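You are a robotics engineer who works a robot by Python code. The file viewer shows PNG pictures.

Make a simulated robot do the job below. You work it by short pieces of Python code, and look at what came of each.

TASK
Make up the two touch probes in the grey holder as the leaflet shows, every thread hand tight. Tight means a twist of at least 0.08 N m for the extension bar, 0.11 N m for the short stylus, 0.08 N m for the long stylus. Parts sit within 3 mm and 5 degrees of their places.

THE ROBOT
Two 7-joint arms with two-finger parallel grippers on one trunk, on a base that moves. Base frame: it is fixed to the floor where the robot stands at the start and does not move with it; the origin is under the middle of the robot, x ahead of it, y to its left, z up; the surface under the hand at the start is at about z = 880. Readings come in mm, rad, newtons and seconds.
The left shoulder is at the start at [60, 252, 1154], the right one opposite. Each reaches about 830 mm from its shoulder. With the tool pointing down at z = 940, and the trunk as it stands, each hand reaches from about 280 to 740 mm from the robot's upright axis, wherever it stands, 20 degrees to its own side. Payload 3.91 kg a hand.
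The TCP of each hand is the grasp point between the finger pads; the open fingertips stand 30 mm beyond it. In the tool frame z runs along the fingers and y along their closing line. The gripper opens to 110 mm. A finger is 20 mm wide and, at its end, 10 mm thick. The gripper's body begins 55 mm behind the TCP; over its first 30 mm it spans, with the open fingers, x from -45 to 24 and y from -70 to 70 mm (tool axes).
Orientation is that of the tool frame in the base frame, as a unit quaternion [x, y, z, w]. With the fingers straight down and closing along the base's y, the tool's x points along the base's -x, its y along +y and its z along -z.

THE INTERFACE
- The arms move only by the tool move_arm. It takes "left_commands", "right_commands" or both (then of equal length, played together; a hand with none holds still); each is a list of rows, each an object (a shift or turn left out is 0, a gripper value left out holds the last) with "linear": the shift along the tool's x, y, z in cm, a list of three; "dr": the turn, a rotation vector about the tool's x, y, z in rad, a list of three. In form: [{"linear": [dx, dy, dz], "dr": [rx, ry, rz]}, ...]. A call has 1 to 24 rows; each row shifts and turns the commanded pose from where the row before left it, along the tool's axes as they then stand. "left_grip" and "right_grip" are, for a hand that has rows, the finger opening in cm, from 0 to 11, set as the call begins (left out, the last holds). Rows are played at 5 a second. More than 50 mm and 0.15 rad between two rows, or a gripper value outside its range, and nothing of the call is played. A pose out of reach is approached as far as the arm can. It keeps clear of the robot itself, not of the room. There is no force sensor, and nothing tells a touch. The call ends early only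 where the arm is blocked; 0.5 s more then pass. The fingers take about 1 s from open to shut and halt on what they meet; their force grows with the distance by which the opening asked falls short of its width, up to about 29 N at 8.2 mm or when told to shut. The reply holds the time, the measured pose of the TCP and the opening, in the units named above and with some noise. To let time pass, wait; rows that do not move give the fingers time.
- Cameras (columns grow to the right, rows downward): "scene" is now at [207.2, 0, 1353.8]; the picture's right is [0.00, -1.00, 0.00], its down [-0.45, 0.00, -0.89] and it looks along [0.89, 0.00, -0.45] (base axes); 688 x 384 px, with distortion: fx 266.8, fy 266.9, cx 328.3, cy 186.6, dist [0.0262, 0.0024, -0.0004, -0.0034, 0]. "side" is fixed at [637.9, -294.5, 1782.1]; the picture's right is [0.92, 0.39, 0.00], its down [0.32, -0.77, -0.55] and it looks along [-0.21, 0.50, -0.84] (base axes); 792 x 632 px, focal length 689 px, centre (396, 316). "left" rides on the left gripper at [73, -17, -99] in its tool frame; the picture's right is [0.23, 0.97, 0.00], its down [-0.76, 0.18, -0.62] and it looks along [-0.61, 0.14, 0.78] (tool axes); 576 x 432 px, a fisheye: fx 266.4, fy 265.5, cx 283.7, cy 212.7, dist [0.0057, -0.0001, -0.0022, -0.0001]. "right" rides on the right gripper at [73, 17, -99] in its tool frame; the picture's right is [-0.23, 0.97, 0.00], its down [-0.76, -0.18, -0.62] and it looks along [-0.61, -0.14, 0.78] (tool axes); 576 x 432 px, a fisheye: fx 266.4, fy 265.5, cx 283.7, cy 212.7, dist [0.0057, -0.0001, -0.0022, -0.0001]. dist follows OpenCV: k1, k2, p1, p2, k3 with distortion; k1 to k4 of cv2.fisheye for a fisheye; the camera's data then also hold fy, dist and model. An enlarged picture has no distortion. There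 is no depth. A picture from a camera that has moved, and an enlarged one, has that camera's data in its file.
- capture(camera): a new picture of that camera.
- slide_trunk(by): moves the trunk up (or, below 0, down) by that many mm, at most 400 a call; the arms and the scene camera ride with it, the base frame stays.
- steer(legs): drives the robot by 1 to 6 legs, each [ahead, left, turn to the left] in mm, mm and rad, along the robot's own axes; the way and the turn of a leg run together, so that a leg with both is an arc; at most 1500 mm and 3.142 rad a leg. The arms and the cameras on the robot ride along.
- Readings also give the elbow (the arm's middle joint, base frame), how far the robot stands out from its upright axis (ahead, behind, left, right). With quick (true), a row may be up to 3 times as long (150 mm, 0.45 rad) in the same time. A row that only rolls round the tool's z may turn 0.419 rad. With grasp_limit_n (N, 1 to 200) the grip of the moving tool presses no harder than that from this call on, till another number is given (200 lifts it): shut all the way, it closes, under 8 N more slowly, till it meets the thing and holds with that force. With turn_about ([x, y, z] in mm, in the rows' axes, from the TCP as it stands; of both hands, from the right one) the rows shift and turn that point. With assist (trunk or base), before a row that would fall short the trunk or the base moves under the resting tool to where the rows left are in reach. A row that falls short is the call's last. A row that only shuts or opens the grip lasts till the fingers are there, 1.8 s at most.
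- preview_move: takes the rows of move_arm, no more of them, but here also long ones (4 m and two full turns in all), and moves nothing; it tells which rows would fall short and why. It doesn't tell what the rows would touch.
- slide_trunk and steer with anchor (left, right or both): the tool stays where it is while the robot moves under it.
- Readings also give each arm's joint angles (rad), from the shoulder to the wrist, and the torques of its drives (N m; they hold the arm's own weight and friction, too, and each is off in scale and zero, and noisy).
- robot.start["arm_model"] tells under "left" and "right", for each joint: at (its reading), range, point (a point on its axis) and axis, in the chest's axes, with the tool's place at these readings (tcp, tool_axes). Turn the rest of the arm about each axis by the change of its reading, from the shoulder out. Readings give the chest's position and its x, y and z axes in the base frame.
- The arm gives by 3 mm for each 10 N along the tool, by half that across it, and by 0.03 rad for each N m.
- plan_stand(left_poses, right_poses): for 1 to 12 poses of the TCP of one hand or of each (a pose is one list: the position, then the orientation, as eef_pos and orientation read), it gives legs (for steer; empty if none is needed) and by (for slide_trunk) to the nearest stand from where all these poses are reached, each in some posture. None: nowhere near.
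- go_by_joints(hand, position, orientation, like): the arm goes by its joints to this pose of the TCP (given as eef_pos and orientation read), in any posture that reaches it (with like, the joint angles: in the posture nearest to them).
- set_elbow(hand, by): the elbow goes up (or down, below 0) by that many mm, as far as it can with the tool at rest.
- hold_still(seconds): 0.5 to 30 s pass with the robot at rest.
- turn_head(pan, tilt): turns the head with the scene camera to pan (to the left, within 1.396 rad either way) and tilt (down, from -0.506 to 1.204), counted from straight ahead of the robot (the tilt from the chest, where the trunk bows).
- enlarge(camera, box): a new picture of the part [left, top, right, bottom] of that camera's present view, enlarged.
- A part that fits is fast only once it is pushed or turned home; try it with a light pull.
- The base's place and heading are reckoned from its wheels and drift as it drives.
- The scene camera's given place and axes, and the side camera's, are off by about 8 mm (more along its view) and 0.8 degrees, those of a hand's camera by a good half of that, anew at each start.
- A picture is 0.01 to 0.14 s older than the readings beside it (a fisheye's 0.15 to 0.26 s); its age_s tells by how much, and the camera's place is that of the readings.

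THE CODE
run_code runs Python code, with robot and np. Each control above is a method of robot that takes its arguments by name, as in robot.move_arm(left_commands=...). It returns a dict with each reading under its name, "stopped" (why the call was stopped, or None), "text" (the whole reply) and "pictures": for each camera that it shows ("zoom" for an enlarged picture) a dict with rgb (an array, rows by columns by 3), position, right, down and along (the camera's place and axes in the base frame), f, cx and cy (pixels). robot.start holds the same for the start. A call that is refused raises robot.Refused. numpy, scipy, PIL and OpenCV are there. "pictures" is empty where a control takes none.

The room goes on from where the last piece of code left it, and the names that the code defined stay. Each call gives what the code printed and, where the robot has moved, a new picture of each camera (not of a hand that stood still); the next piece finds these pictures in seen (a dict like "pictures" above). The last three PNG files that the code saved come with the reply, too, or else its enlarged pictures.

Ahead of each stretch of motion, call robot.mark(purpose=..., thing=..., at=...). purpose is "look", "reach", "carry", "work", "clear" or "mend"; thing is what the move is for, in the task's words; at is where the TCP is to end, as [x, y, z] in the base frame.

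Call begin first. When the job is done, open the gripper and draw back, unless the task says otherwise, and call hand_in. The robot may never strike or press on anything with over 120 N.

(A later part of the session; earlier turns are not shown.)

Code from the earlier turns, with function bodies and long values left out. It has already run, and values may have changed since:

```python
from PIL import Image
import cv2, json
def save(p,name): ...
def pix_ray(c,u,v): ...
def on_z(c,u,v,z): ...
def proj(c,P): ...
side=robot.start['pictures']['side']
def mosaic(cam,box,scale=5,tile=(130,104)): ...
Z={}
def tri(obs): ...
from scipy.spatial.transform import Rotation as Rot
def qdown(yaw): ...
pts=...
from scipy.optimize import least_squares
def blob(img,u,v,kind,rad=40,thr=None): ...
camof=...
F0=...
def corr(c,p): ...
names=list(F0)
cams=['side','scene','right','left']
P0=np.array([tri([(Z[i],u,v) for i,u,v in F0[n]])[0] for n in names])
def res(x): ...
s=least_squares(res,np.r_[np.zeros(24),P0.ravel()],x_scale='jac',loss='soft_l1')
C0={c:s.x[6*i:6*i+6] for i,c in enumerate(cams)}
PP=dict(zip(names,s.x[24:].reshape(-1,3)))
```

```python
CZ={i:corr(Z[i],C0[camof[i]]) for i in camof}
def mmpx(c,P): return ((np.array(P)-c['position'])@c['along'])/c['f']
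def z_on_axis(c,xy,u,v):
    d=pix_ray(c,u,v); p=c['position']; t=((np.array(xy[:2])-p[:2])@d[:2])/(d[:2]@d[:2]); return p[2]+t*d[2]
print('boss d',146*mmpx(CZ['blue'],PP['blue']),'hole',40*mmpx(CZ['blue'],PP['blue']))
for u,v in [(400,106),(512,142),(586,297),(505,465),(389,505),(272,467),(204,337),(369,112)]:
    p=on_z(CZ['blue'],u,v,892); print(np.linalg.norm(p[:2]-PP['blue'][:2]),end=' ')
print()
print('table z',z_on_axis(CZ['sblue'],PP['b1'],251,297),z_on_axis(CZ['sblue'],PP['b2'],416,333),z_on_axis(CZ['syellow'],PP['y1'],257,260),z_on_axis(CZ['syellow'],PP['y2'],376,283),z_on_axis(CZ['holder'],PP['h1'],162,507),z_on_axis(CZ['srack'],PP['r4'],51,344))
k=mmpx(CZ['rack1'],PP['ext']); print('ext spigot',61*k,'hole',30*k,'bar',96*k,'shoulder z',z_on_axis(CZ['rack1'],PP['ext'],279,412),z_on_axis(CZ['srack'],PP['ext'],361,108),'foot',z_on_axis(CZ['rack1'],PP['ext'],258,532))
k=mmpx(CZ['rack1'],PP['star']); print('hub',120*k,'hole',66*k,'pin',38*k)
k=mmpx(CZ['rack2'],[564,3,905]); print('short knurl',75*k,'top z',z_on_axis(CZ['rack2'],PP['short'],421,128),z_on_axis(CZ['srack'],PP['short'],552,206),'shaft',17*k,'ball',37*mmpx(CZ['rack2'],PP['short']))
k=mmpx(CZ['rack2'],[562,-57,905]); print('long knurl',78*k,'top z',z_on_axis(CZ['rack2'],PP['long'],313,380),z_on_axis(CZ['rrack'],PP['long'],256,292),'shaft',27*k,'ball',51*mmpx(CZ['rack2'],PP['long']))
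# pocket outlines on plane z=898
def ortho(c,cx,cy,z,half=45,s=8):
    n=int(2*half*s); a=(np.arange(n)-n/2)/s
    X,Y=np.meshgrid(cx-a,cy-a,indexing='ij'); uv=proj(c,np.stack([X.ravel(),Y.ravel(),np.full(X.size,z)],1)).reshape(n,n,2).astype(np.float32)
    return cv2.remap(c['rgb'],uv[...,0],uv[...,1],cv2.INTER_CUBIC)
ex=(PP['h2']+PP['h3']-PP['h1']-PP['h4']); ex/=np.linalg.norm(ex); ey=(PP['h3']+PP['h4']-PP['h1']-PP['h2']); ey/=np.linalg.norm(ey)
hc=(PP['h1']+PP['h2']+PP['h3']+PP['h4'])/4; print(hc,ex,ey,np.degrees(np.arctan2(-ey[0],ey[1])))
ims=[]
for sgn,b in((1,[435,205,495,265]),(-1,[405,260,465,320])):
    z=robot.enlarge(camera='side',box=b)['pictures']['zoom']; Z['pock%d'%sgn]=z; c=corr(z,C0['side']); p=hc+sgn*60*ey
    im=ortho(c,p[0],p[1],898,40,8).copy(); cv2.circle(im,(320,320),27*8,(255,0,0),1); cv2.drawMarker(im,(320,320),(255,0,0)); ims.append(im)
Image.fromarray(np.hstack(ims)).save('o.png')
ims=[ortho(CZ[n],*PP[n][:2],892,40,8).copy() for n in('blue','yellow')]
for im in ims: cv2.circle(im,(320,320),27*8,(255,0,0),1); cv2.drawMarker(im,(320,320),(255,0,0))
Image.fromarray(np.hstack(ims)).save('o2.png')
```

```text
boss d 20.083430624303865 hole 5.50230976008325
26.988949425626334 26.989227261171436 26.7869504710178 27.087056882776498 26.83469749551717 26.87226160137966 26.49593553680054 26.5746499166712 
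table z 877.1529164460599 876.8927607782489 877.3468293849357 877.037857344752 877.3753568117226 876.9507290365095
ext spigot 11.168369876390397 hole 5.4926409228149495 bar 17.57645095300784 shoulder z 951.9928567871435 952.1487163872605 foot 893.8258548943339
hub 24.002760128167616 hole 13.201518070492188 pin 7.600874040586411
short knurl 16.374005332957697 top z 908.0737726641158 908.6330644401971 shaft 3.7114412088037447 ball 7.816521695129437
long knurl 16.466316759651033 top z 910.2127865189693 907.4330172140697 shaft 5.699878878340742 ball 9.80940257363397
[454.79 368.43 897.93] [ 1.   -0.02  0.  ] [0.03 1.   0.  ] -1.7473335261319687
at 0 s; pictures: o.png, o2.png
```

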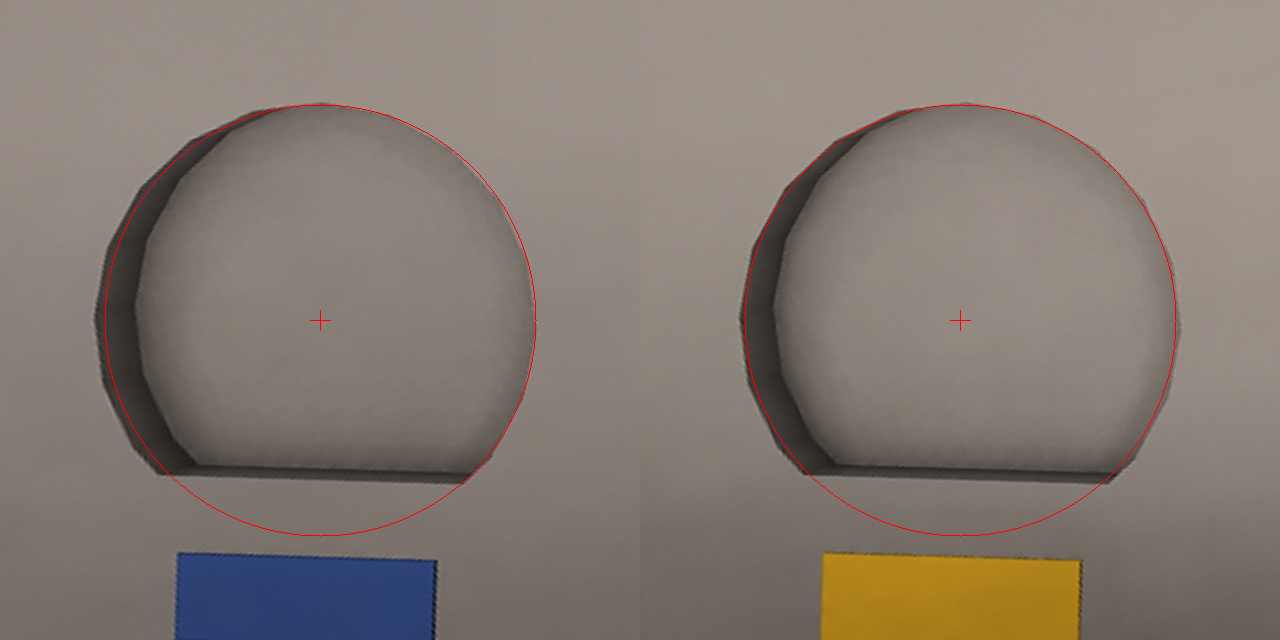

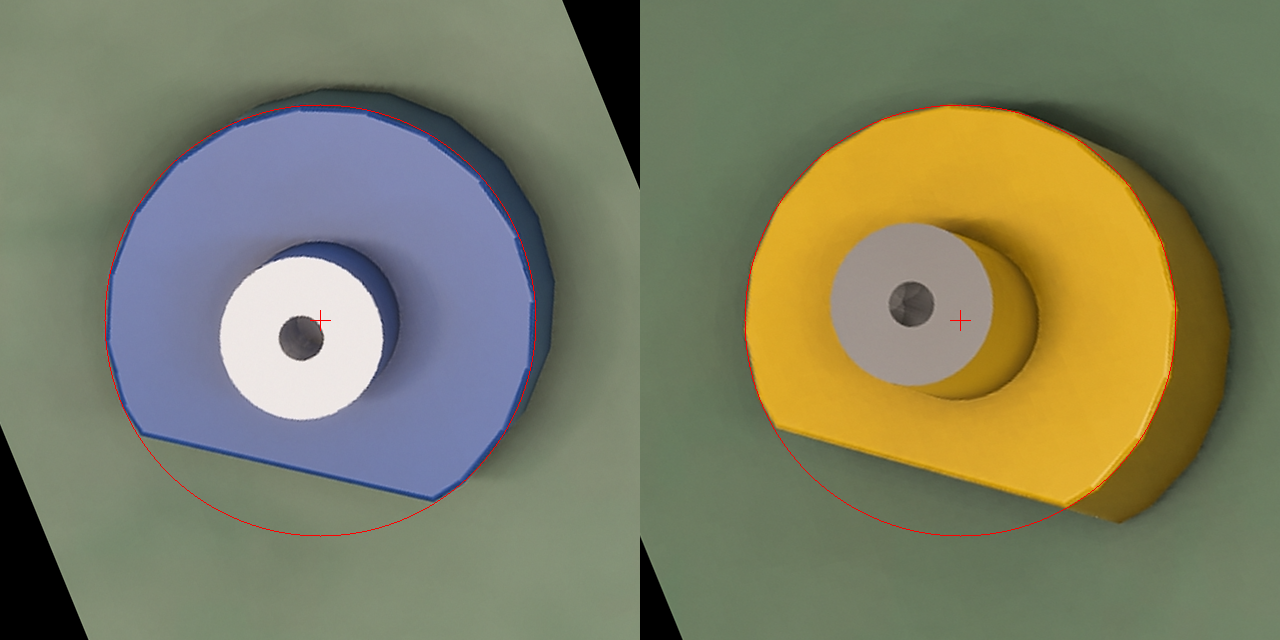

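```python
for u,v in [(212,490),(190,590),(215,440),(165,540)]: print(on_z(side,u,v,0),on_z(side,u,v,100))
r=robot.enlarge(camera='side',box=[0,100,400,632]); save(r['pictures']['zoom'],'z1.png')
r=robot.enlarge(camera='left',box=[0,0,576,432]); save(r['pictures']['zoom'],'z2.png')
def test_stand(hand,sx,sy,sh,poses):
    R=Rot.from_euler('z',-sh); L=[]
    for p,q in poses:
        L.append(list(R.apply(np.array(p,float)-[sx,sy,0]))+list((R*Rot.from_quat(q)).as_quat()))
    try: return robot.plan_stand(**{hand+'_poses':L})['text'].replace('\n',' ')
    except Exception as e: return str(e)
pts=dict(blue=[481,-130,912],yellow=[779,134,912],py=[453,308,925],pb=[456,428,925],pb2=[456,428,1060],long=[562,-57,1000],star=[568,128,925])
poses=[(p,qdown(0)) for p in pts.values()]
for hand,st in [('left',(60,0,0)),('left',(80,0,0)),('left',(100,0,0)),('left',(60,100,-0.3)),('left',(60,150,-0.5)),('left',(30,150,-0.5)),('right',(60,200,0)),('right',(80,250,0)),('right',(100,300,0)),('right',(60,200,0.3)),('right',(80,150,0.4)),('right',(50,150,0.5))]:
    print(hand,st,test_stand(hand,*st,poses))
```

```text
[-47.04  80.47   0.  ] [ -8.6   59.43 100.  ]
[  33.75 -158.02   -0.  ] [  67.65 -165.68  100.  ]
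[-112.95  206.33   -0.  ] [-70.82 178.23 100.  ]
[-89.68 -78.75   0.  ] [-48.85 -90.85 100.  ]
left (60, 0, 0) legs: [[0.0, 0.0, -0.524]] by: -200.0
left (80, 0, 0) legs: [[0.0, 0.0, -0.524]] by: -200.0
left (100, 0, 0) legs: [[0.0, -75.0, 0.0], [0.0, 0.0, -0.524]] by: 0.0
left (60, 100, -0.3) legs: [[0.0, -75.0, 0.0], [0.0, 0.0, -0.524]] by: -200.0
left (60, 150, -0.5) legs: [[0.0, -75.0, 0.0], [0.0, 0.0, -0.262]] by: -200.0
left (30, 150, -0.5) legs: [[0.0, -75.0, 0.0], [0.0, 0.0, -0.524]] by: 0.0
right (60, 200, 0) legs: [[75.0, 75.0, 0.0], [0.0, 0.0, 0.262]] by: -100.0
right (80, 250, 0) legs: [[75.0, 75.0, 0.0], [0.0, 0.0, 0.262]] by: 0.0
right (100, 300, 0) legs: [[0.0, 0.0, 0.524]] by: 0.0
right (60, 200, 0.3) legs: [[75.0, 75.0, 0.0]] by: -100.0
right (80, 150, 0.4) legs: [[75.0, 75.0, 0.0]] by: 0.0
right (50, 150, 0.5) legs: [[0.0, 0.0, 0.262]] by: -100.0
at 0 s; pictures: scene, side, z1.png, z2.png
```

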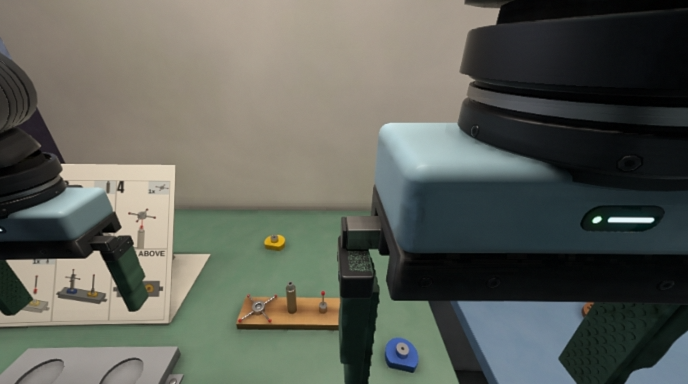

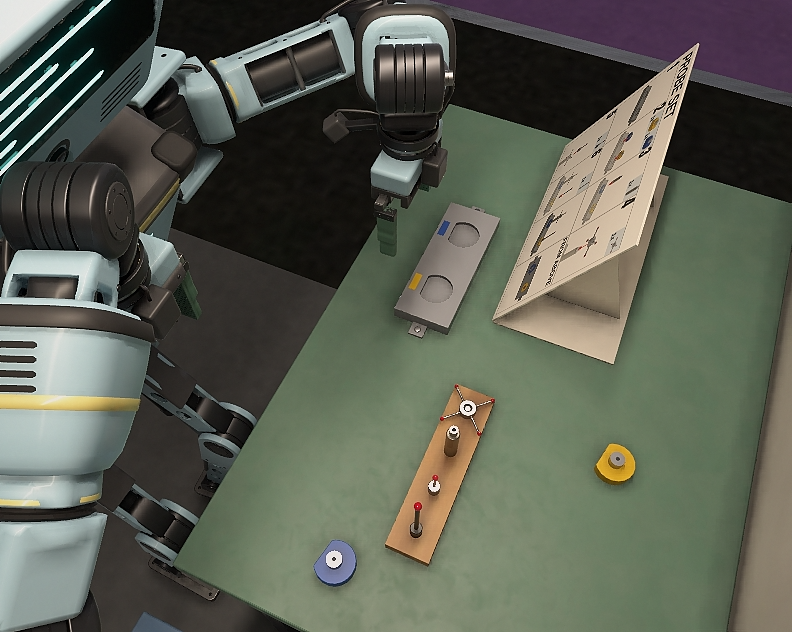

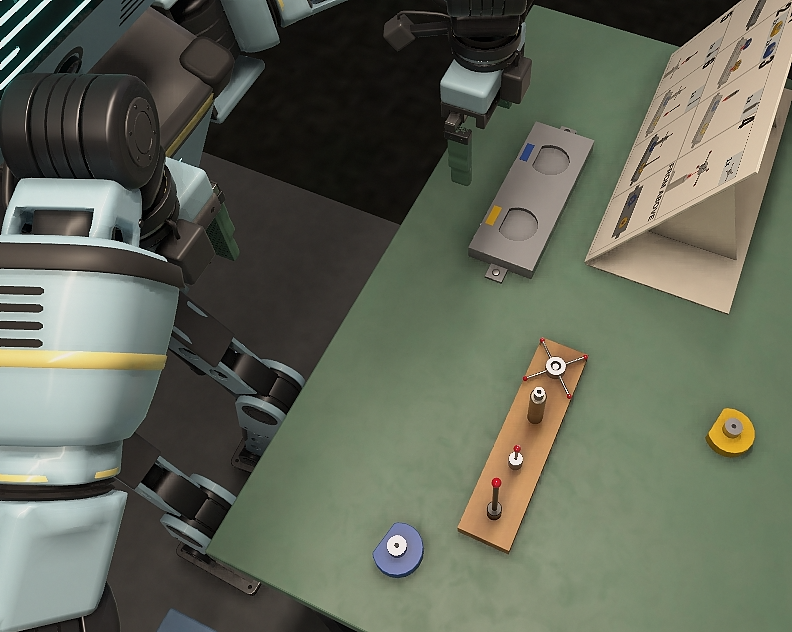

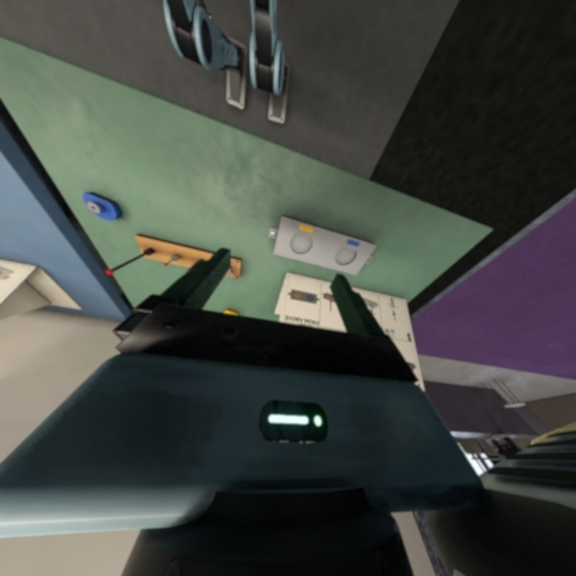

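```python
AM=robot.start['arm_model']
def fk_chest(hand,q):
    m=AM[hand]; R=np.eye(3); t=np.zeros(3); pts=[]; axs=[]
    for i in range(7):
        p=np.array(m['point'][i]); a=np.array(m['axis'][i]); a=a/np.linalg.norm(a)
        pts.append(R@p+t); axs.append(R@a)
        Ri=Rot.from_rotvec(a*(q[i]-m['at'][i])).as_matrix()
        t=t+R@(p-Ri@p); R=R@Ri
    T=np.array(m['tool_axes']).T; U,_,Vt=np.linalg.svd(T)
    return R@np.array(m['tcp'])+t,R@U@Vt,np.array(pts),np.array(axs)
def chest_of(r):
    Rc=np.array(r['chest axes']).T; U,_,Vt=np.linalg.svd(Rc); return np.array(r['chest position']),U@Vt
def ik(hand,pos,Rm,chest,q0,w=0.5):
    pc,Rc=chest; p=Rc.T@(np.array(pos,float)-pc); Rt=Rc.T@Rm; lo,hi=np.array(AM[hand]['range']).T
    def f(q):
        a,b,_,_=fk_chest(hand,q); return np.r_[a-p,200*Rot.from_matrix(b@Rt.T).as_rotvec(),w*(q-q0)[:6]]
    s=least_squares(f,np.clip(q0,lo+.021,hi-.021),bounds=(lo+.02,hi-.02))
    pts=fk_chest(hand,s.x)[2]@Rc.T+pc
    return s.x,np.linalg.norm(s.fun[:6]),pts[3]
def chest_at(sx,sy,sh,dz=0):
    pc,Rc=chest_of(robot.start); R=Rot.from_euler('z',sh).as_matrix(); return R@pc+[sx,sy,dz],R@Rc
def Rdown(yaw): return Rot.from_quat(qdown(yaw)).as_matrix()
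for hand,st in [('left',(0,0,0)),('left',(100,0,0)),('left',(80,0,-.3)),('left',(60,60,-.6)),('left',(0,0,-1.05)),('right',(100,300,0)),('right',(100,300,0.5)),('right',(80,200,0.5))]:
    print(hand,st); q0=np.array(AM[hand]['at'])
    for n,p in pts.items():
        q,e,el=ik(hand,p,Rdown(0),chest_at(*st),q0); print('   ',n,q,round(e,1),el.round())
```

```text
left (0, 0, 0)
    blue [ 1.86 -0.19 -1.53  1.14  1.41 -1.57  1.32] 0.0 [ 377.  161. 1108.]
    yellow [ 1.89 -0.08 -1.14  0.19  1.09 -1.31  0.25] 64.8 [ 388.  198. 1127.]
    py [ 1.74  1.07 -1.37  1.99  1.44 -1.59  0.9 ] 0.0 [ 239.  530. 1112.]
    pb [ 1.75  1.29 -1.38  1.84  1.49 -1.53  0.55] 0.0 [ 179.  563. 1129.]
    pb2 [ 1.97  1.25 -1.24  1.8   1.63 -1.86  0.56] 0.0 [ 191.  558. 1160.]
    long [ 2.01 -0.08 -1.45  1.    1.5  -1.68  1.07] 0.0 [ 389.  197. 1159.]
    star [ 1.84  0.43 -1.43  1.42  1.41 -1.61  0.97] 0.0 [ 370.  365. 1107.]
left (100, 0, 0)
    blue [ 1.82 -0.13 -1.55  1.54  1.39 -1.61  1.66] 0.0 [ 480.  179. 1096.]
    yellow [ 1.9   0.07 -1.49  0.54  1.45 -1.52  0.46] 0.0 [ 492.  245. 1122.]
    py [ 1.72  1.28 -1.4   2.35  1.44 -1.55  1.07] 0.0 [ 278.  562. 1125.]
    pb [ 1.78  1.56 -1.47  2.19  1.49 -1.46  0.63] 0.0 [ 192.  584. 1150.]
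    pb2 [ 2.    1.52 -1.24  2.15  1.75 -1.84  0.65] 0.0 [ 203.  583. 1164.]
    long [ 1.97  0.06 -1.42  1.5   1.52 -1.72  1.44] 0.0 [ 493.  241. 1147.]
    star [ 1.79  0.59 -1.42  1.87  1.4  -1.65  1.26] 0.0 [ 447.  411. 1095.]
left (80, 0, -0.3)
    blue [ 1.8   0.24 -1.5   1.79  1.37 -1.64  1.84] 0.0 [ 534.  174. 1087.]
    yellow [ 1.83  0.66 -1.41  1.1   1.42 -1.56  0.72] 0.0 [ 529.  315. 1111.]
    py [ 1.73  1.78 -1.49  2.49  1.46 -1.41  1.02] 1.6 [ 272.  551. 1168.]
    pb [ 1.94  2.06 -1.67  2.28  1.49 -1.43  0.53] 0.0 [ 179.  555. 1161.]
    pb2 [ 2.14  2.01 -1.32  2.24  1.76 -1.89  0.56] 0.0 [ 195.  557. 1148.]
    long [ 1.93  0.46 -1.36  1.78  1.53 -1.75  1.61] 0.0 [ 544.  246. 1136.]
    star [ 1.74  1.02 -1.37  2.1   1.43 -1.61  1.36] 0.0 [ 475.  422. 1107.]
left (60, 60, -0.6)
    blue [ 1.78  0.47 -1.45  1.85  1.38 -1.64  1.96] 0.0 [ 571.  165. 1087.]
    yellow [ 1.77  1.04 -1.37  1.33  1.46 -1.54  0.88] 0.0 [ 561.  352. 1115.]
    py [ 0.24  2.55 -0.86  2.49  2.22 -0.27  0.54] 31.3 [ 426.  364. 1408.]
    pb [ 2.07  2.48 -1.74  2.41  1.44 -1.51  0.54] 0.0 [ 178.  560. 1136.]
    pb2 [ 2.21  2.38 -1.26  2.37  1.8  -1.99  0.61] 0.0 [ 212.  564. 1120.]
    long [ 1.9   0.72 -1.33  1.88  1.54 -1.76  1.74] 0.0 [ 584.  246. 1133.]
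    star [ 1.73  1.32 -1.4   2.23  1.46 -1.54  1.51] 0.0 [ 519.  432. 1129.]
left (0, 0, -1.05)
    blue [ 1.71  1.41 -1.44  2.31  1.42 -1.48  1.96] 0.0 [ 569.  164. 1134.]
    yellow [ 1.86  1.8  -1.63  1.35  1.65 -1.37  0.59] 0.0 [ 512.  278. 1160.]
    py [ 0.7   2.55 -1.95  2.3   2.84 -0.21 -0.54] 9.0 [ 391.  245. 1403.]
    pb [ 0.96  2.55 -2.2   1.93  2.84 -0.47 -0.77] 6.0 [ 355.  303. 1373.]
    pb2 [ 1.85  2.55 -1.39  1.39  1.72 -1.99 -0.08] 112.7 [ 304.  400. 1200.]
    long [ 1.94  1.69 -1.38  2.21  1.65 -1.66  1.57] 0.0 [ 532.  249. 1161.]
    star [ 2.02  2.28 -1.71  2.26  1.48 -1.47  1.04] 0.0 [ 388.  377. 1149.]
right (100, 300, 0)
    blue [ 1.76  1.49 -1.48  2.1  -1.67  1.45 -2.53] 0.0 [ 215. -282. 1143.]
    yellow [ 1.92  0.16 -1.56  0.62 -1.62  1.5  -2.68] 0.0 [ 491.   25. 1126.]
    py [ 1.85  0.23 -1.55  2.01 -1.72  1.63 -1.37] 0.0 [ 486.    1. 1102.]
    pb [ 1.92 -0.13 -1.61  1.62 -1.66  1.55 -1.38] 0.0 [ 484.  121. 1124.]
    pb2 [ 2.14 -0.14 -1.41  1.59 -1.44  1.71 -1.39] 0.0 [ 481.  124. 1203.]
    long [ 1.87  1.15 -1.29  1.92 -1.57  1.73 -2.38] 0.0 [ 322. -244. 1141.]
    star [ 1.8   0.71 -1.43  1.91 -1.72  1.63 -1.95] 0.0 [ 426. -146. 1102.]
right (100, 300, 0.5)
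    blue [ 2.04  2.42 -1.77  2.29 -1.71  1.45 -2.76] 0.0 [ 187. -216. 1142.]
    yellow [ 1.77  1.15 -1.4   1.5  -1.66  1.52 -2.3 ] 0.0 [ 552.  -74. 1121.]
    py [ 1.72  0.8  -1.43  2.46 -1.75  1.68 -1.01] 0.0 [ 592.   34. 1086.]
    pb [ 1.81  0.44 -1.5   2.1  -1.73  1.65 -0.99] 0.0 [ 598.  155. 1096.]
    pb2 [ 2.02  0.4  -1.28  2.06 -1.42  1.83 -0.96] 0.0 [ 601.  168. 1168.]
    long [ 2.09  2.06 -1.5   2.24 -1.51  1.71 -2.46] 0.0 [ 307. -225. 1147.]
    star [ 1.78  1.53 -1.48  2.37 -1.68  1.48 -1.8 ] 0.0 [ 470. -163. 1147.]
right (80, 200, 0.5)
    blue [ 1.95  2.17 -1.75  2.46 -1.73  1.4  -2.34] 0.0 [ 251. -327. 1160.]
    yellow [ 1.82  0.89 -1.42  1.31 -1.69  1.54 -2.22] 0.0 [ 570.  -92. 1115.]
    py [ 1.8   0.52 -1.48  2.13 -1.73  1.66 -1.05] 0.0 [ 581.   28. 1094.]
    pb [ 1.88  0.19 -1.54  1.69 -1.7   1.59 -1.14] 0.0 [ 558.  137. 1113.]
    pb2 [ 2.09  0.17 -1.38  1.66 -1.47  1.77 -1.13] 0.0 [ 556.  143. 1186.]
    long [ 1.99  1.78 -1.43  2.3  -1.49  1.66 -2.12] 0.0 [ 378. -303. 1160.]
    star [ 1.73  1.17 -1.38  2.22 -1.7   1.58 -1.6 ] 0.0 [ 529. -178. 1117.]
at 0 s; pictures: none, as the robot has not moved
```

```python
from scipy.spatial.transform import Slerp
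from scipy.interpolate import PchipInterpolator
sc=robot.start['pictures']['scene']
print('leaf top',tri([(corr(side,C0['side']),651,238),(corr(sc,C0['scene']),175,165)]))
def Rt(yaw,tilt=0.):
    # tilt>0: fingers lean towards tool -x (away from the camera side)
    return Rdown(np.radians(yaw))@Rot.from_rotvec([0,-np.radians(tilt),0]).as_matrix()
CMD={'left':[np.array(robot.start['left_eef_pos']),Rt(0)],'right':[np.array(robot.start['right_eef_pos']),Rt(0)]}
LAST=robot.start; LOG=[]
def rows_to(poses,hand='left'):
    p,R=CMD[hand]; rows=[]
    for p2,R2 in poses:
        rows.append(dict(linear=[float(x) for x in R.T@(np.array(p2)-p)/10],dr=[float(x) for x in Rot.from_matrix(R.T@R2).as_rotvec()])); p,R=np.array(p2,float),R2
    return rows
def play(poses,grip=None,hand='left',**kw):
    global LAST
    for i in range(0,len(poses),24):
        ch=poses[i:i+24]; a={hand+'_commands':rows_to(ch,hand)}
        if grip is not None: a[hand+'_grip']=grip/10
        r=robot.move_arm(**a,**kw); CMD[hand]=[np.array(ch[-1][0],float),ch[-1][1]]; LAST=r
        LOG.append(({k:v for k,v in r.items() if k!='pictures'},CMD[hand][0].copy(),CMD[hand][1].copy()))
        if r['stopped']: print('STOPPED',r['stopped']); raise RuntimeError(r['text'])
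    return r
def meas(r=None,hand='left'):
    r=r or LAST; return np.array(r[hand+'_eef_pos']),Rot.from_quat(r[hand+'_orientation']).as_matrix()
def show(r=None,hand='left'):
    r=r or LAST; p,R=meas(r,hand)
    print('t',r['t'],'pos',p,'err',p-CMD[hand][0],'rot err mrad',1000*Rot.from_matrix(R@CMD[hand][1].T).as_rotvec(),'gap',r[hand+'_finger_gap'],'\n  q',r[hand+'_joint angles'],'tau',r[hand+'_joint torques'])
def path(way,vmax=45,wmax=0.14,ease=True,nmin=1):
    # way: list of (x,y,z,yaw,tilt) incl. the present one; smooth curve through them
    W=np.array(way,float); cost=lambda A:np.maximum(np.linalg.norm(np.diff(A[:,:3],axis=0),axis=1)/vmax,np.radians(np.linalg.norm(np.diff(A[:,3:],axis=0),axis=1))/wmax)
    s=np.r_[0,np.cumsum(cost(W)+1e-6)]; f=PchipInterpolator(s,W); D=f(np.linspace(0,s[-1],400)); c=np.r_[0,np.cumsum(cost(D)+1e-9)]
    n=max(int(np.ceil(c[-1]+(1.0 if ease and c[-1]>1.5 else 0))),nmin); w=np.ones(n)
    if ease and n>2: w[0]=.5; w[-1]=.5
    t=np.cumsum(w)/w.sum()*c[-1]; A=np.stack([np.interp(t,c,D[:,k]) for k in range(5)],1); A[-1]=W[-1]
    return [(a[:3],Rt(a[3],a[4])) for a in A]
def prev(poses,hand='left'):
    if len(poses)>24: poses=[poses[i] for i in np.linspace(0,len(poses)-1,24).round().astype(int)]
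    return robot.preview_move(**{hand+'_commands':rows_to(poses,hand)})['text']
S0=[*CMD['left'][0],0,0]
print(Rt(0,20)[:,2])
print(prev(path([S0,[481,-130,990,-90,0],[481,-130,922,-90,0]])))
for tl in (15,20,25):
    p=np.array([779,134,898])-Rt(-9,tl)[:,2]*25
    print(tl,prev(path([S0,[650,150,1050,-9,tl],[*p,-9,tl]])), ik('left',p,Rt(-9,tl),chest_at(0,0,0),np.array(AM['left']['at'])))
```

```text
leaf top (array([ 716.83,  305.59, 1139.9 ]), [4.9, 4.9])
[ 0.34  0.   -0.94]
every row is in reach
15 left hand would fall short: row 11, 12 (row 11: the arm is stretched; short by 30.0 mm and 0.0 rad; no clear posture reaches the last pose from here; it does with the base 100.0 mm ahead and 0.0 to the left; it does with the tool turned by [-0.087, -0.524, 0.0] rad about the base axes; with assist the robot looks for a place from which the rows are in reach) (array([ 1.92, -0.07, -1.47,  0.19,  1.41, -1.16,  0.11]), np.float64(24.583807971902083), array([ 387.85,  197.87, 1127.73]))
20 left hand would fall short: row 12 (row 12: the arm is stretched; short by 20.0 mm and 0.0 rad; the last pose is in reach with the trunk moved by -100.0 mm; with assist the robot looks for a place from which the rows are in reach) (array([ 1.92, -0.07, -1.52,  0.19,  1.46, -1.1 ,  0.12]), np.float64(11.703665580850645), array([ 387.66,  197.88, 1125.45]))
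25 every row is in reach (array([ 1.9 , -0.01, -1.5 ,  0.31,  1.39, -1.06,  0.19]), np.float64(0.03295106155386893), array([ 389.86,  217.74, 1120.89]))
at 0 s; pictures: scene, side
```

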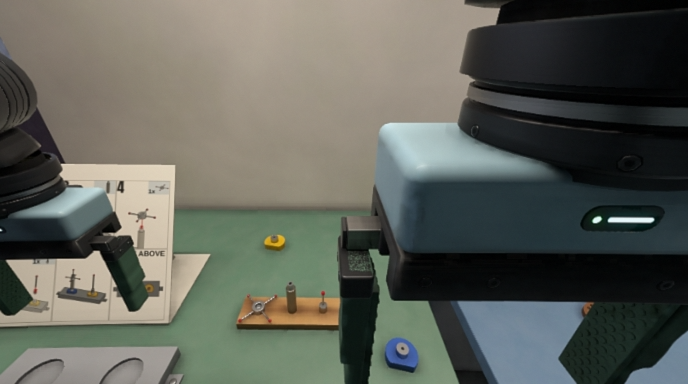

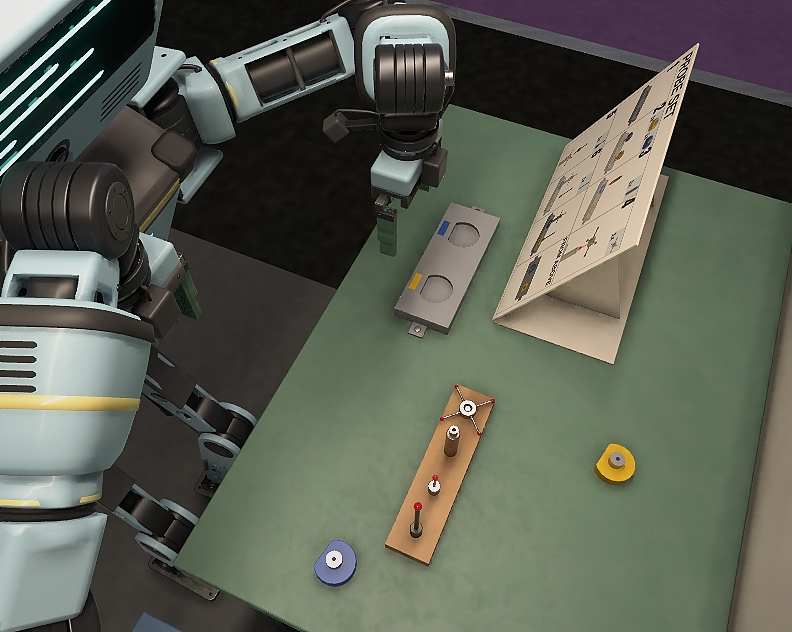

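```python
robot.mark(purpose='reach',thing='blue probe body',at=[481,-130,924])
NOW=[481,-130,972,-90,0]
r=play(path([S0,[462,20,1075,-55,0],NOW]),grip=44); show(); print(r['text'])
```

```text
t 3.1 pos [ 481.6 -128.7  972.5] err [0.6 1.3 0.5] rot err mrad [-1.41  1.41 -1.41] gap 44.6 
  q [2.023, -0.178, -1.569, 1.157, 1.588, -1.574, -0.236] tau [18.14, 0.14, 6.27, 0.0, 0.09, 0.15, -0.14]
t: 3.1
left_eef_pos: [481.6, -128.7, 972.5]
left_orientation: [0.708, 0.707, -0.001, 0.0]
left_finger_gap: 44.6
left_joint angles: [2.023, -0.178, -1.569, 1.157, 1.588, -1.574, -0.236]
left_joint torques: [18.14, 0.14, 6.27, 0.0, 0.09, 0.15, -0.14]
left_elbow: [379.4, 163.2, 1160.8]
right_eef_pos: [289.3, -73.9, 1221.3]
right_orientation: [-0.001, 1.0, -0.001, 0.001]
right_finger_gap: 110.0
right_joint angles: [2.307, 0.332, -0.979, 2.037, -0.955, 2.007, -1.208]
right_joint torques: [15.11, 0.81, 4.74, -1.32, -0.04, -0.06, -0.09]
right_elbow: [360.4, -335.8, 1267.2]
left joints allow a turn about the tool's z of: [2.618, -3.142]
trunk travel left (down, up): [-416.0, 98.0]
robot x, y, heading: [0.7, 1.5, -0.0]
stands out: [538.0, 284.0, 316.0, 407.0]
chest position: [41.8, -0.3, 1164.1]
chest axes: [[0.9067, 0.0, -0.4219], [-0.0001, 1.0, -0.0002], [0.4219, 0.0002, 0.9067]]
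head pan, tilt: [0.0, 0.473]
at 3 s; pictures: scene, left, side
```

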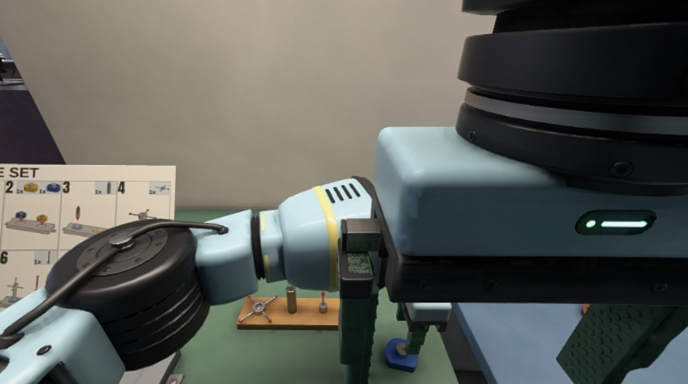

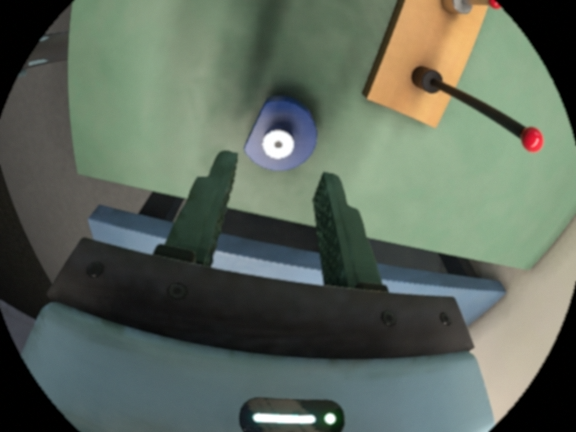

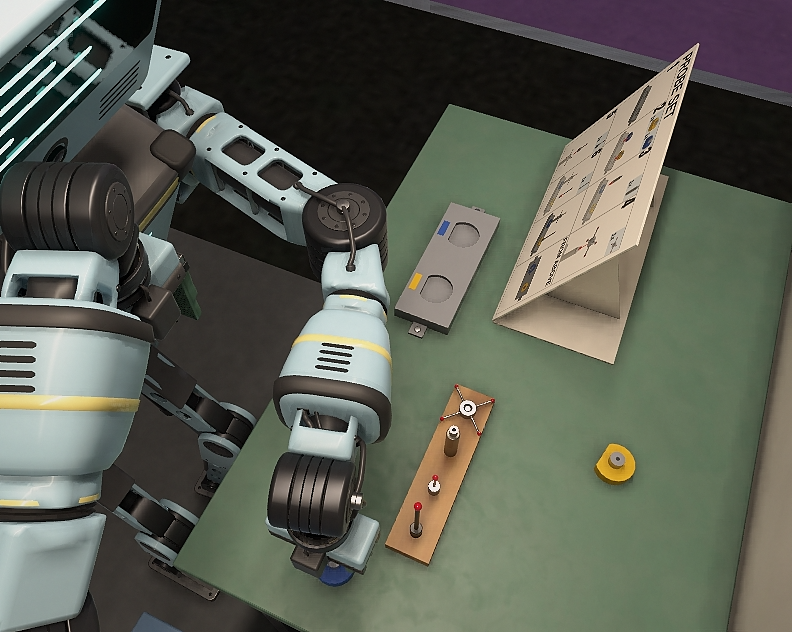

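```python
VIEW={}  # name -> (camera, pose id)
POSE={0:robot.start}
for n in camof: VIEW[n]=(camof[n],0)
for n in('pock1','pock-1'): VIEW[n]=('side',0)
def newpose():
    k=max(POSE)+1; POSE[k]=LAST; return k
def zoom(n,cam,b,pid=None,keep=True):
    r=robot.enlarge(camera=cam,box=[int(round(x)) for x in b]); Z[n]=r['pictures']['zoom']; VIEW[n]=(cam,max(POSE) if pid is None else pid)
    if keep: save(Z[n],n+'.png')
    return Z[n]
newpose()
for r_ in(robot.start,LAST):
    c=r_['pictures']['left']; p,R=meas(r_); print(R.T@(c['position']-p),(R.T@np.stack([c['right'],c['down'],c['along']],1)).round(4).tolist())
for n,b in [('a_blue',[230,85,330,185]),('a_fing',[200,110,360,270]),('a_rack',[350,0,560,170])]:
    z=zoom(n,'left',b); print(z['f'],z['position'],z['right'],z['age_s'])
print(LAST['pictures']['left']['position'],LAST['pictures']['left']['right'])
```

```text
[  74.34  -17.55 -100.66] [[0.2264, -0.7621, -0.6066], [0.974, 0.1756, 0.1428], [-0.0022, -0.6232, 0.7821]]
Traceback (most recent call last):
  File "code14", line 14, in <module>
    c=r_['pictures']['left']; p,R=meas(r_); print(R.T@(c['position']-p),(R.T@np.stack([c['right'],c['down'],c['along']],1)).round(4).tolist())
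      ~~~~~~~~~~~~~~^^^^^^^^
KeyError: 'left'
at 3 s; pictures: none, as the robot has not moved
```

```python
print(LAST['pictures'].keys())
c=seen['left']; p,R=meas(); print(R.T@(c['position']-p),(R.T@np.stack([c['right'],c['down'],c['along']],1)).round(4).tolist())
for n,b in [('a_blue',[230,85,330,185]),('a_fing',[200,110,360,270]),('a_rack',[350,0,560,170])]:
    z=zoom(n,'left',b); print(z['f'],z['position'],z['right'].tolist(),z['age_s'])
print(c['position'],c['right'].tolist())
```

```text
dict_keys([])
[  73.63  -16.85 -100.28] [[0.2267, -0.7601, -0.609], [0.974, 0.1772, 0.1416], [0.0003, -0.6251, 0.7806]]
1358.4 [ 465.   -54.9 1072.7] [0.9743, 0.2253, -0.002] 0.21
881.9 [ 465.   -54.9 1072.7] [0.9743, 0.2253, -0.002] 0.21
291.1 [ 465.   -54.9 1072.7] [0.9743, 0.2253, -0.002] 0.21
[ 465.   -54.9 1072.7] [0.9743, 0.2253, -0.002]
at 3 s; pictures: a_blue.png, a_fing.png, a_rack.png
```

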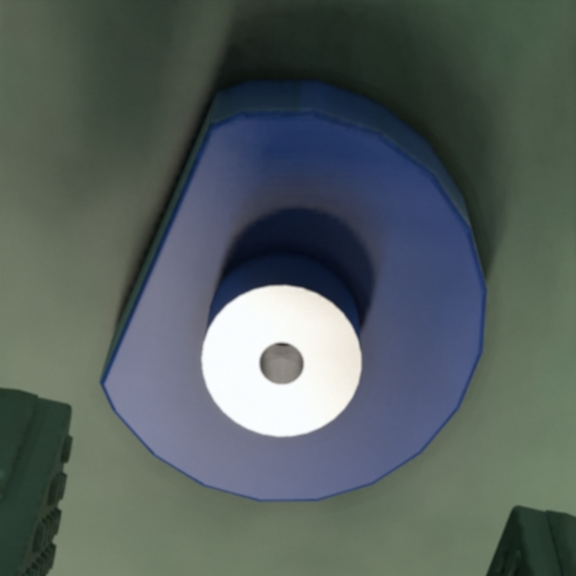

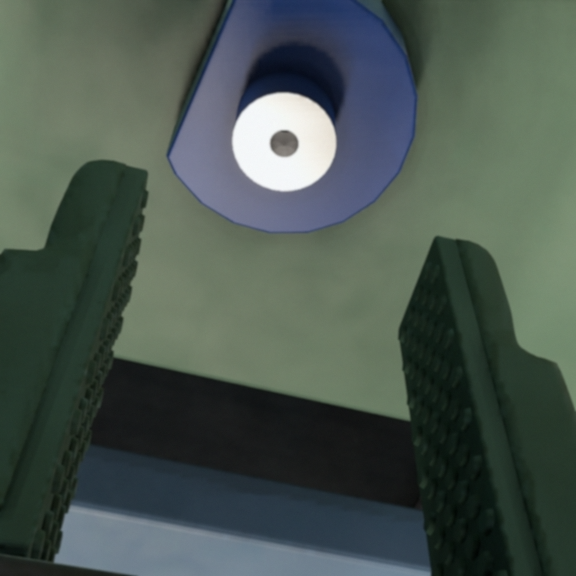

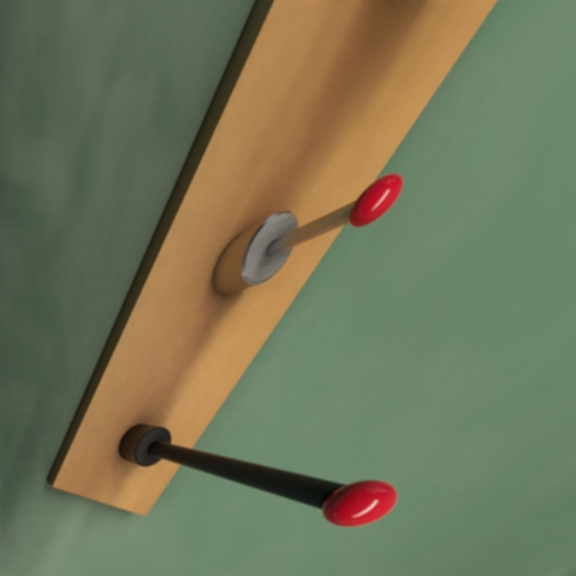

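```python
for i in range(4):
    r=robot.hold_still(seconds=0.5); c=robot.capture(camera='left')['pictures']['left']
    print(r['t'],r['left_eef_pos'],r['left_orientation'],c['position'],c['right'].tolist(),c['along'].tolist(),r['left_joint torques'],r['left_joint angles'],r['left_finger_gap'],r['chest position'])
```

```text
3.6 [481.5, -128.6, 972.6] [0.707, 0.707, -0.001, 0.001] [ 464.3  -55.7 1071.2] [0.9742, 0.2256, -0.002] [0.1393, -0.6086, -0.7812] [17.81, 0.11, 6.56, -0.22, 0.12, 0.1, -0.1] [2.023, -0.178, -1.569, 1.159, 1.587, -1.573, -0.234] 44.6 [41.8, -0.5, 1164.1]
4.1 [481.5, -128.6, 972.6] [0.707, 0.707, -0.001, 0.001] [ 464.2  -55.7 1071.2] [0.9742, 0.226, -0.0022] [0.1394, -0.6086, -0.7812] [18.17, 0.2, 6.41, -0.74, 0.12, 0.12, -0.12] [2.023, -0.178, -1.569, 1.159, 1.587, -1.573, -0.232] 44.6 [41.8, -0.6, 1164.1]
4.6 [481.6, -128.5, 972.6] [0.707, 0.707, -0.001, 0.001] [ 464.3  -55.7 1071.2] [0.9741, 0.2262, -0.0022] [0.1395, -0.6085, -0.7812] [18.02, 0.03, 6.48, -0.19, 0.15, 0.09, -0.2] [2.023, -0.178, -1.569, 1.159, 1.587, -1.573, -0.232] 44.6 [41.8, -0.6, 1164.1]
5.1 [481.6, -128.5, 972.6] [0.707, 0.707, -0.001, 0.001] [ 464.3  -55.7 1071.2] [0.9741, 0.2262, -0.0022] [0.1395, -0.6085, -0.7812] [17.95, 0.03, 6.39, -0.31, 0.12, 0.08, -0.19] [2.023, -0.178, -1.569, 1.159, 1.587, -1.573, -0.232] 44.6 [41.8, -0.6, 1164.1]
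at 5 s; pictures: scene, side
```

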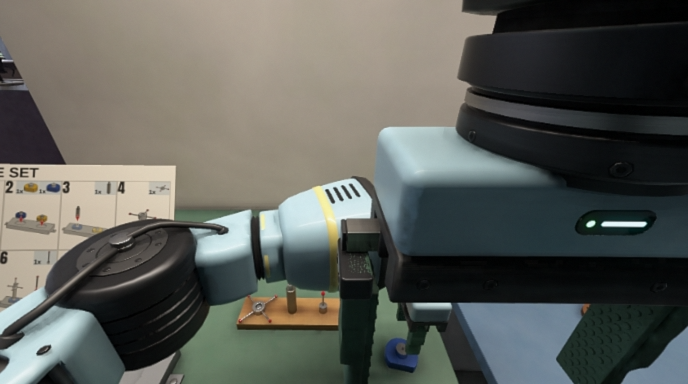

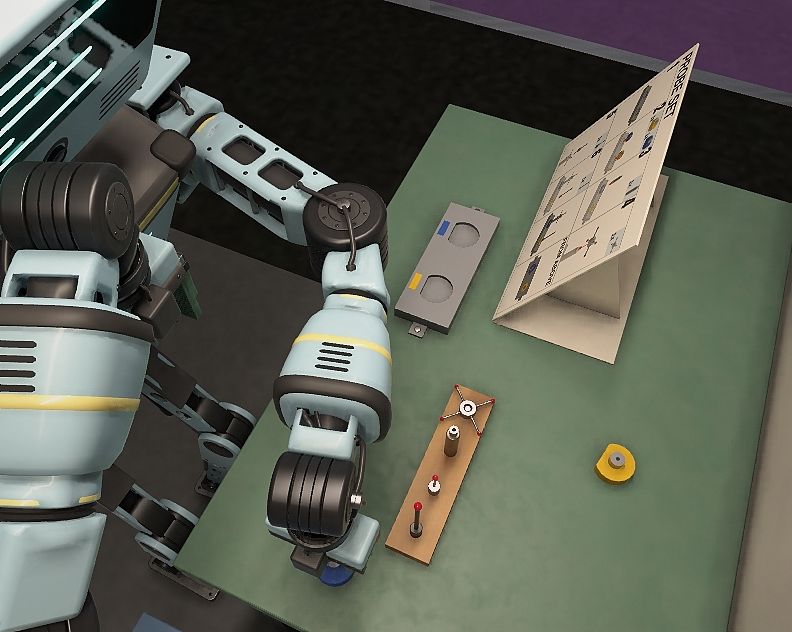

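```python
LAST=r; newpose()
c=robot.capture(camera='left'); print(c['text']); c=c['pictures']['left']; print(c['position'],c['age_s'])
z=zoom('b_blue','left',[230,85,330,185]); print(z['position'],z['age_s'],z['f'],z['cx'],z['cy'],Z['a_blue']['cx'],Z['a_blue']['cy'])
for n in('a_blue','b_blue'): print(blob(Z[n]['rgb'],281,360,'bright',rad=120,thr=200))
print(seen.keys(),seen['scene']['position'],robot.capture(camera='scene')['pictures']['scene']['position'],robot.capture(camera='right')['pictures']['right']['position'],r['right_eef_pos'])
```

```text
taken
[ 464.3  -55.7 1071.2] 0.22
[ 464.3  -55.7 1071.2] 0.22 1358.4 309.0 718.2 309.0 718.2
(np.float64(280.87813696299446), np.float64(360.7759464057848), array([150.24, 159.4 ]))
(np.float64(277.33451392927), np.float64(361.5255061584818), array([150.55, 160.  ]))
dict_keys(['scene', 'right', 'left', 'side']) [ 206.4    0.  1355.6] [ 206.4    0.  1355.6] [ 215.6  -57.1 1321.9] [289.3, -74.2, 1221.2]
at 5 s; pictures: b_blue.png
```

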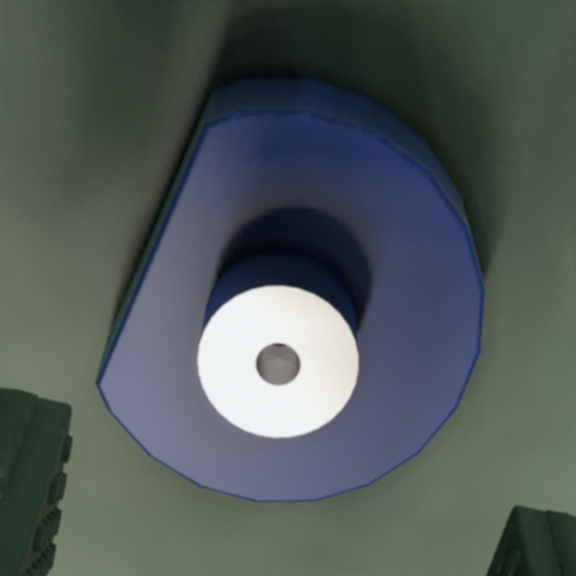

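```python
def fkb(r,hand='left'):
    pc,Rc=chest_of(r); a,b,_,_=fk_chest(hand,r[hand+'_joint angles']); return Rc@a+pc,Rc@b
for r_,c in((robot.start,robot.start['pictures']['left']),(POSE[1],Z['a_blue']),(POSE[2],Z['b_blue'])):
    p,R=meas(r_); pf,Rf=fkb(r_); print('tcp',p,'fk',pf,'cam in fk',Rf.T@(c['position']-pf),'cam in tcp',R.T@(c['position']-p),r_['chest position'],r_['chest axes'],r_['left_elbow'])
for r_ in(robot.start,POSE[1],POSE[2]): print(fkb(r_,'right')[0],r_['right_eef_pos'])
print({k:v for k,v in seen['left'].items() if k!='rgb'})
```

```text
tcp [ 415.3  266.1 1127.4] fk [ 414.78  265.36 1129.37] cam in fk [ 73.82 -16.64 -98.72] cam in tcp [  74.34  -17.55 -100.66] [41.1, -0.4, 1163.3] [[0.9053, 0.0, -0.4247], [0.0, 1.0, 0.0], [0.4247, 0.0, 0.9053]] [276.1, 505.1, 1186.3]
tcp [ 481.6 -128.7  972.5] fk [ 482.73 -128.89  973.26] cam in fk [ 73.69 -17.86 -99.63] cam in tcp [  73.63  -16.85 -100.28] [41.8, -0.3, 1164.1] [[0.9067, 0.0, -0.4219], [-0.0001, 1.0, -0.0002], [0.4219, 0.0002, 0.9067]] [379.4, 163.2, 1160.8]
tcp [ 481.6 -128.5  972.6] fk [ 482.35 -129.53  973.21] cam in fk [ 73.52 -17.93 -98.24] cam in tcp [ 72.52 -17.3  -98.81] [41.8, -0.6, 1164.1] [[0.9066, 0.0, -0.4219], [0.0, 1.0, 0.0], [0.4219, 0.0, 0.9066]] [379.4, 163.2, 1160.8]
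[ 288.8   -75.39 1223.51] [289.3, -74.2, 1221.2]
[ 289.98  -75.08 1222.53] [289.3, -73.9, 1221.3]
[ 289.97  -75.42 1222.5 ] [289.3, -74.2, 1221.2]
{'position': array([ 464.3,  -55.7, 1071.2]), 'right': array([ 0.97,  0.23, -0.  ]), 'down': array([ 0.18, -0.76,  0.62]), 'along': array([ 0.14, -0.61, -0.78]), 'f': 266.4, 'cx': 283.7, 'cy': 212.7, 'fy': 265.5, 'dist': array([ 0.01, -0.  , -0.  , -0.  ]), 'model': 'fisheye', 'age_s': 0.22}
at 5 s; pictures: none, as the robot has not moved
```

```python
def camR(c):
    R=np.stack([c['right'],c['down'],c['along']],1); U,_,Vt=np.linalg.svd(R); return U@Vt
# nominal mount
MR=np.mean([meas(r_)[1].T@camR(c) for r_,c in((robot.start,robot.start['pictures']['left']),(POSE[1],Z['a_blue']),(POSE[2],Z['b_blue']))],0); U,_,Vt=np.linalg.svd(MR); MR=U@Vt
Mp=np.array([73,-17,-99.]); print(MR.round(4))
def toolcam(c,p=np.zeros(6)):
    d=dict(c); d['position']=Mp.copy(); d['right'],d['down'],d['along']=MR.T; return corr(d,p)
z=zoom('b_fing','left',[200,110,360,270],keep=False)
tc=toolcam(z); im=cv2.resize(z['rgb'],None,fx=2,fy=2,interpolation=cv2.INTER_CUBIC); im=(255*(im/255.)**0.6).astype(np.uint8)
for sy in(-1,1):
    pl=proj(tc,[[10,sy*22.3,-30],[10,sy*22.3,30],[-10,sy*22.3,30],[-10,sy*22.3,-30]]); cv2.polylines(im,[(2*pl+.5).round().astype(np.int32)],False,(255,0,0),1)
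Image.fromarray(im).save('o.png')
zoom('b_rack','left',[350,40,460,140]); zoom('b_long','left',[500,110,560,170])
```

```text
[[ 0.23 -0.76 -0.61]
 [ 0.97  0.18  0.14]
 [-0.   -0.62  0.78]]
at 5 s; pictures: o.png, b_rack.png, b_long.png
```

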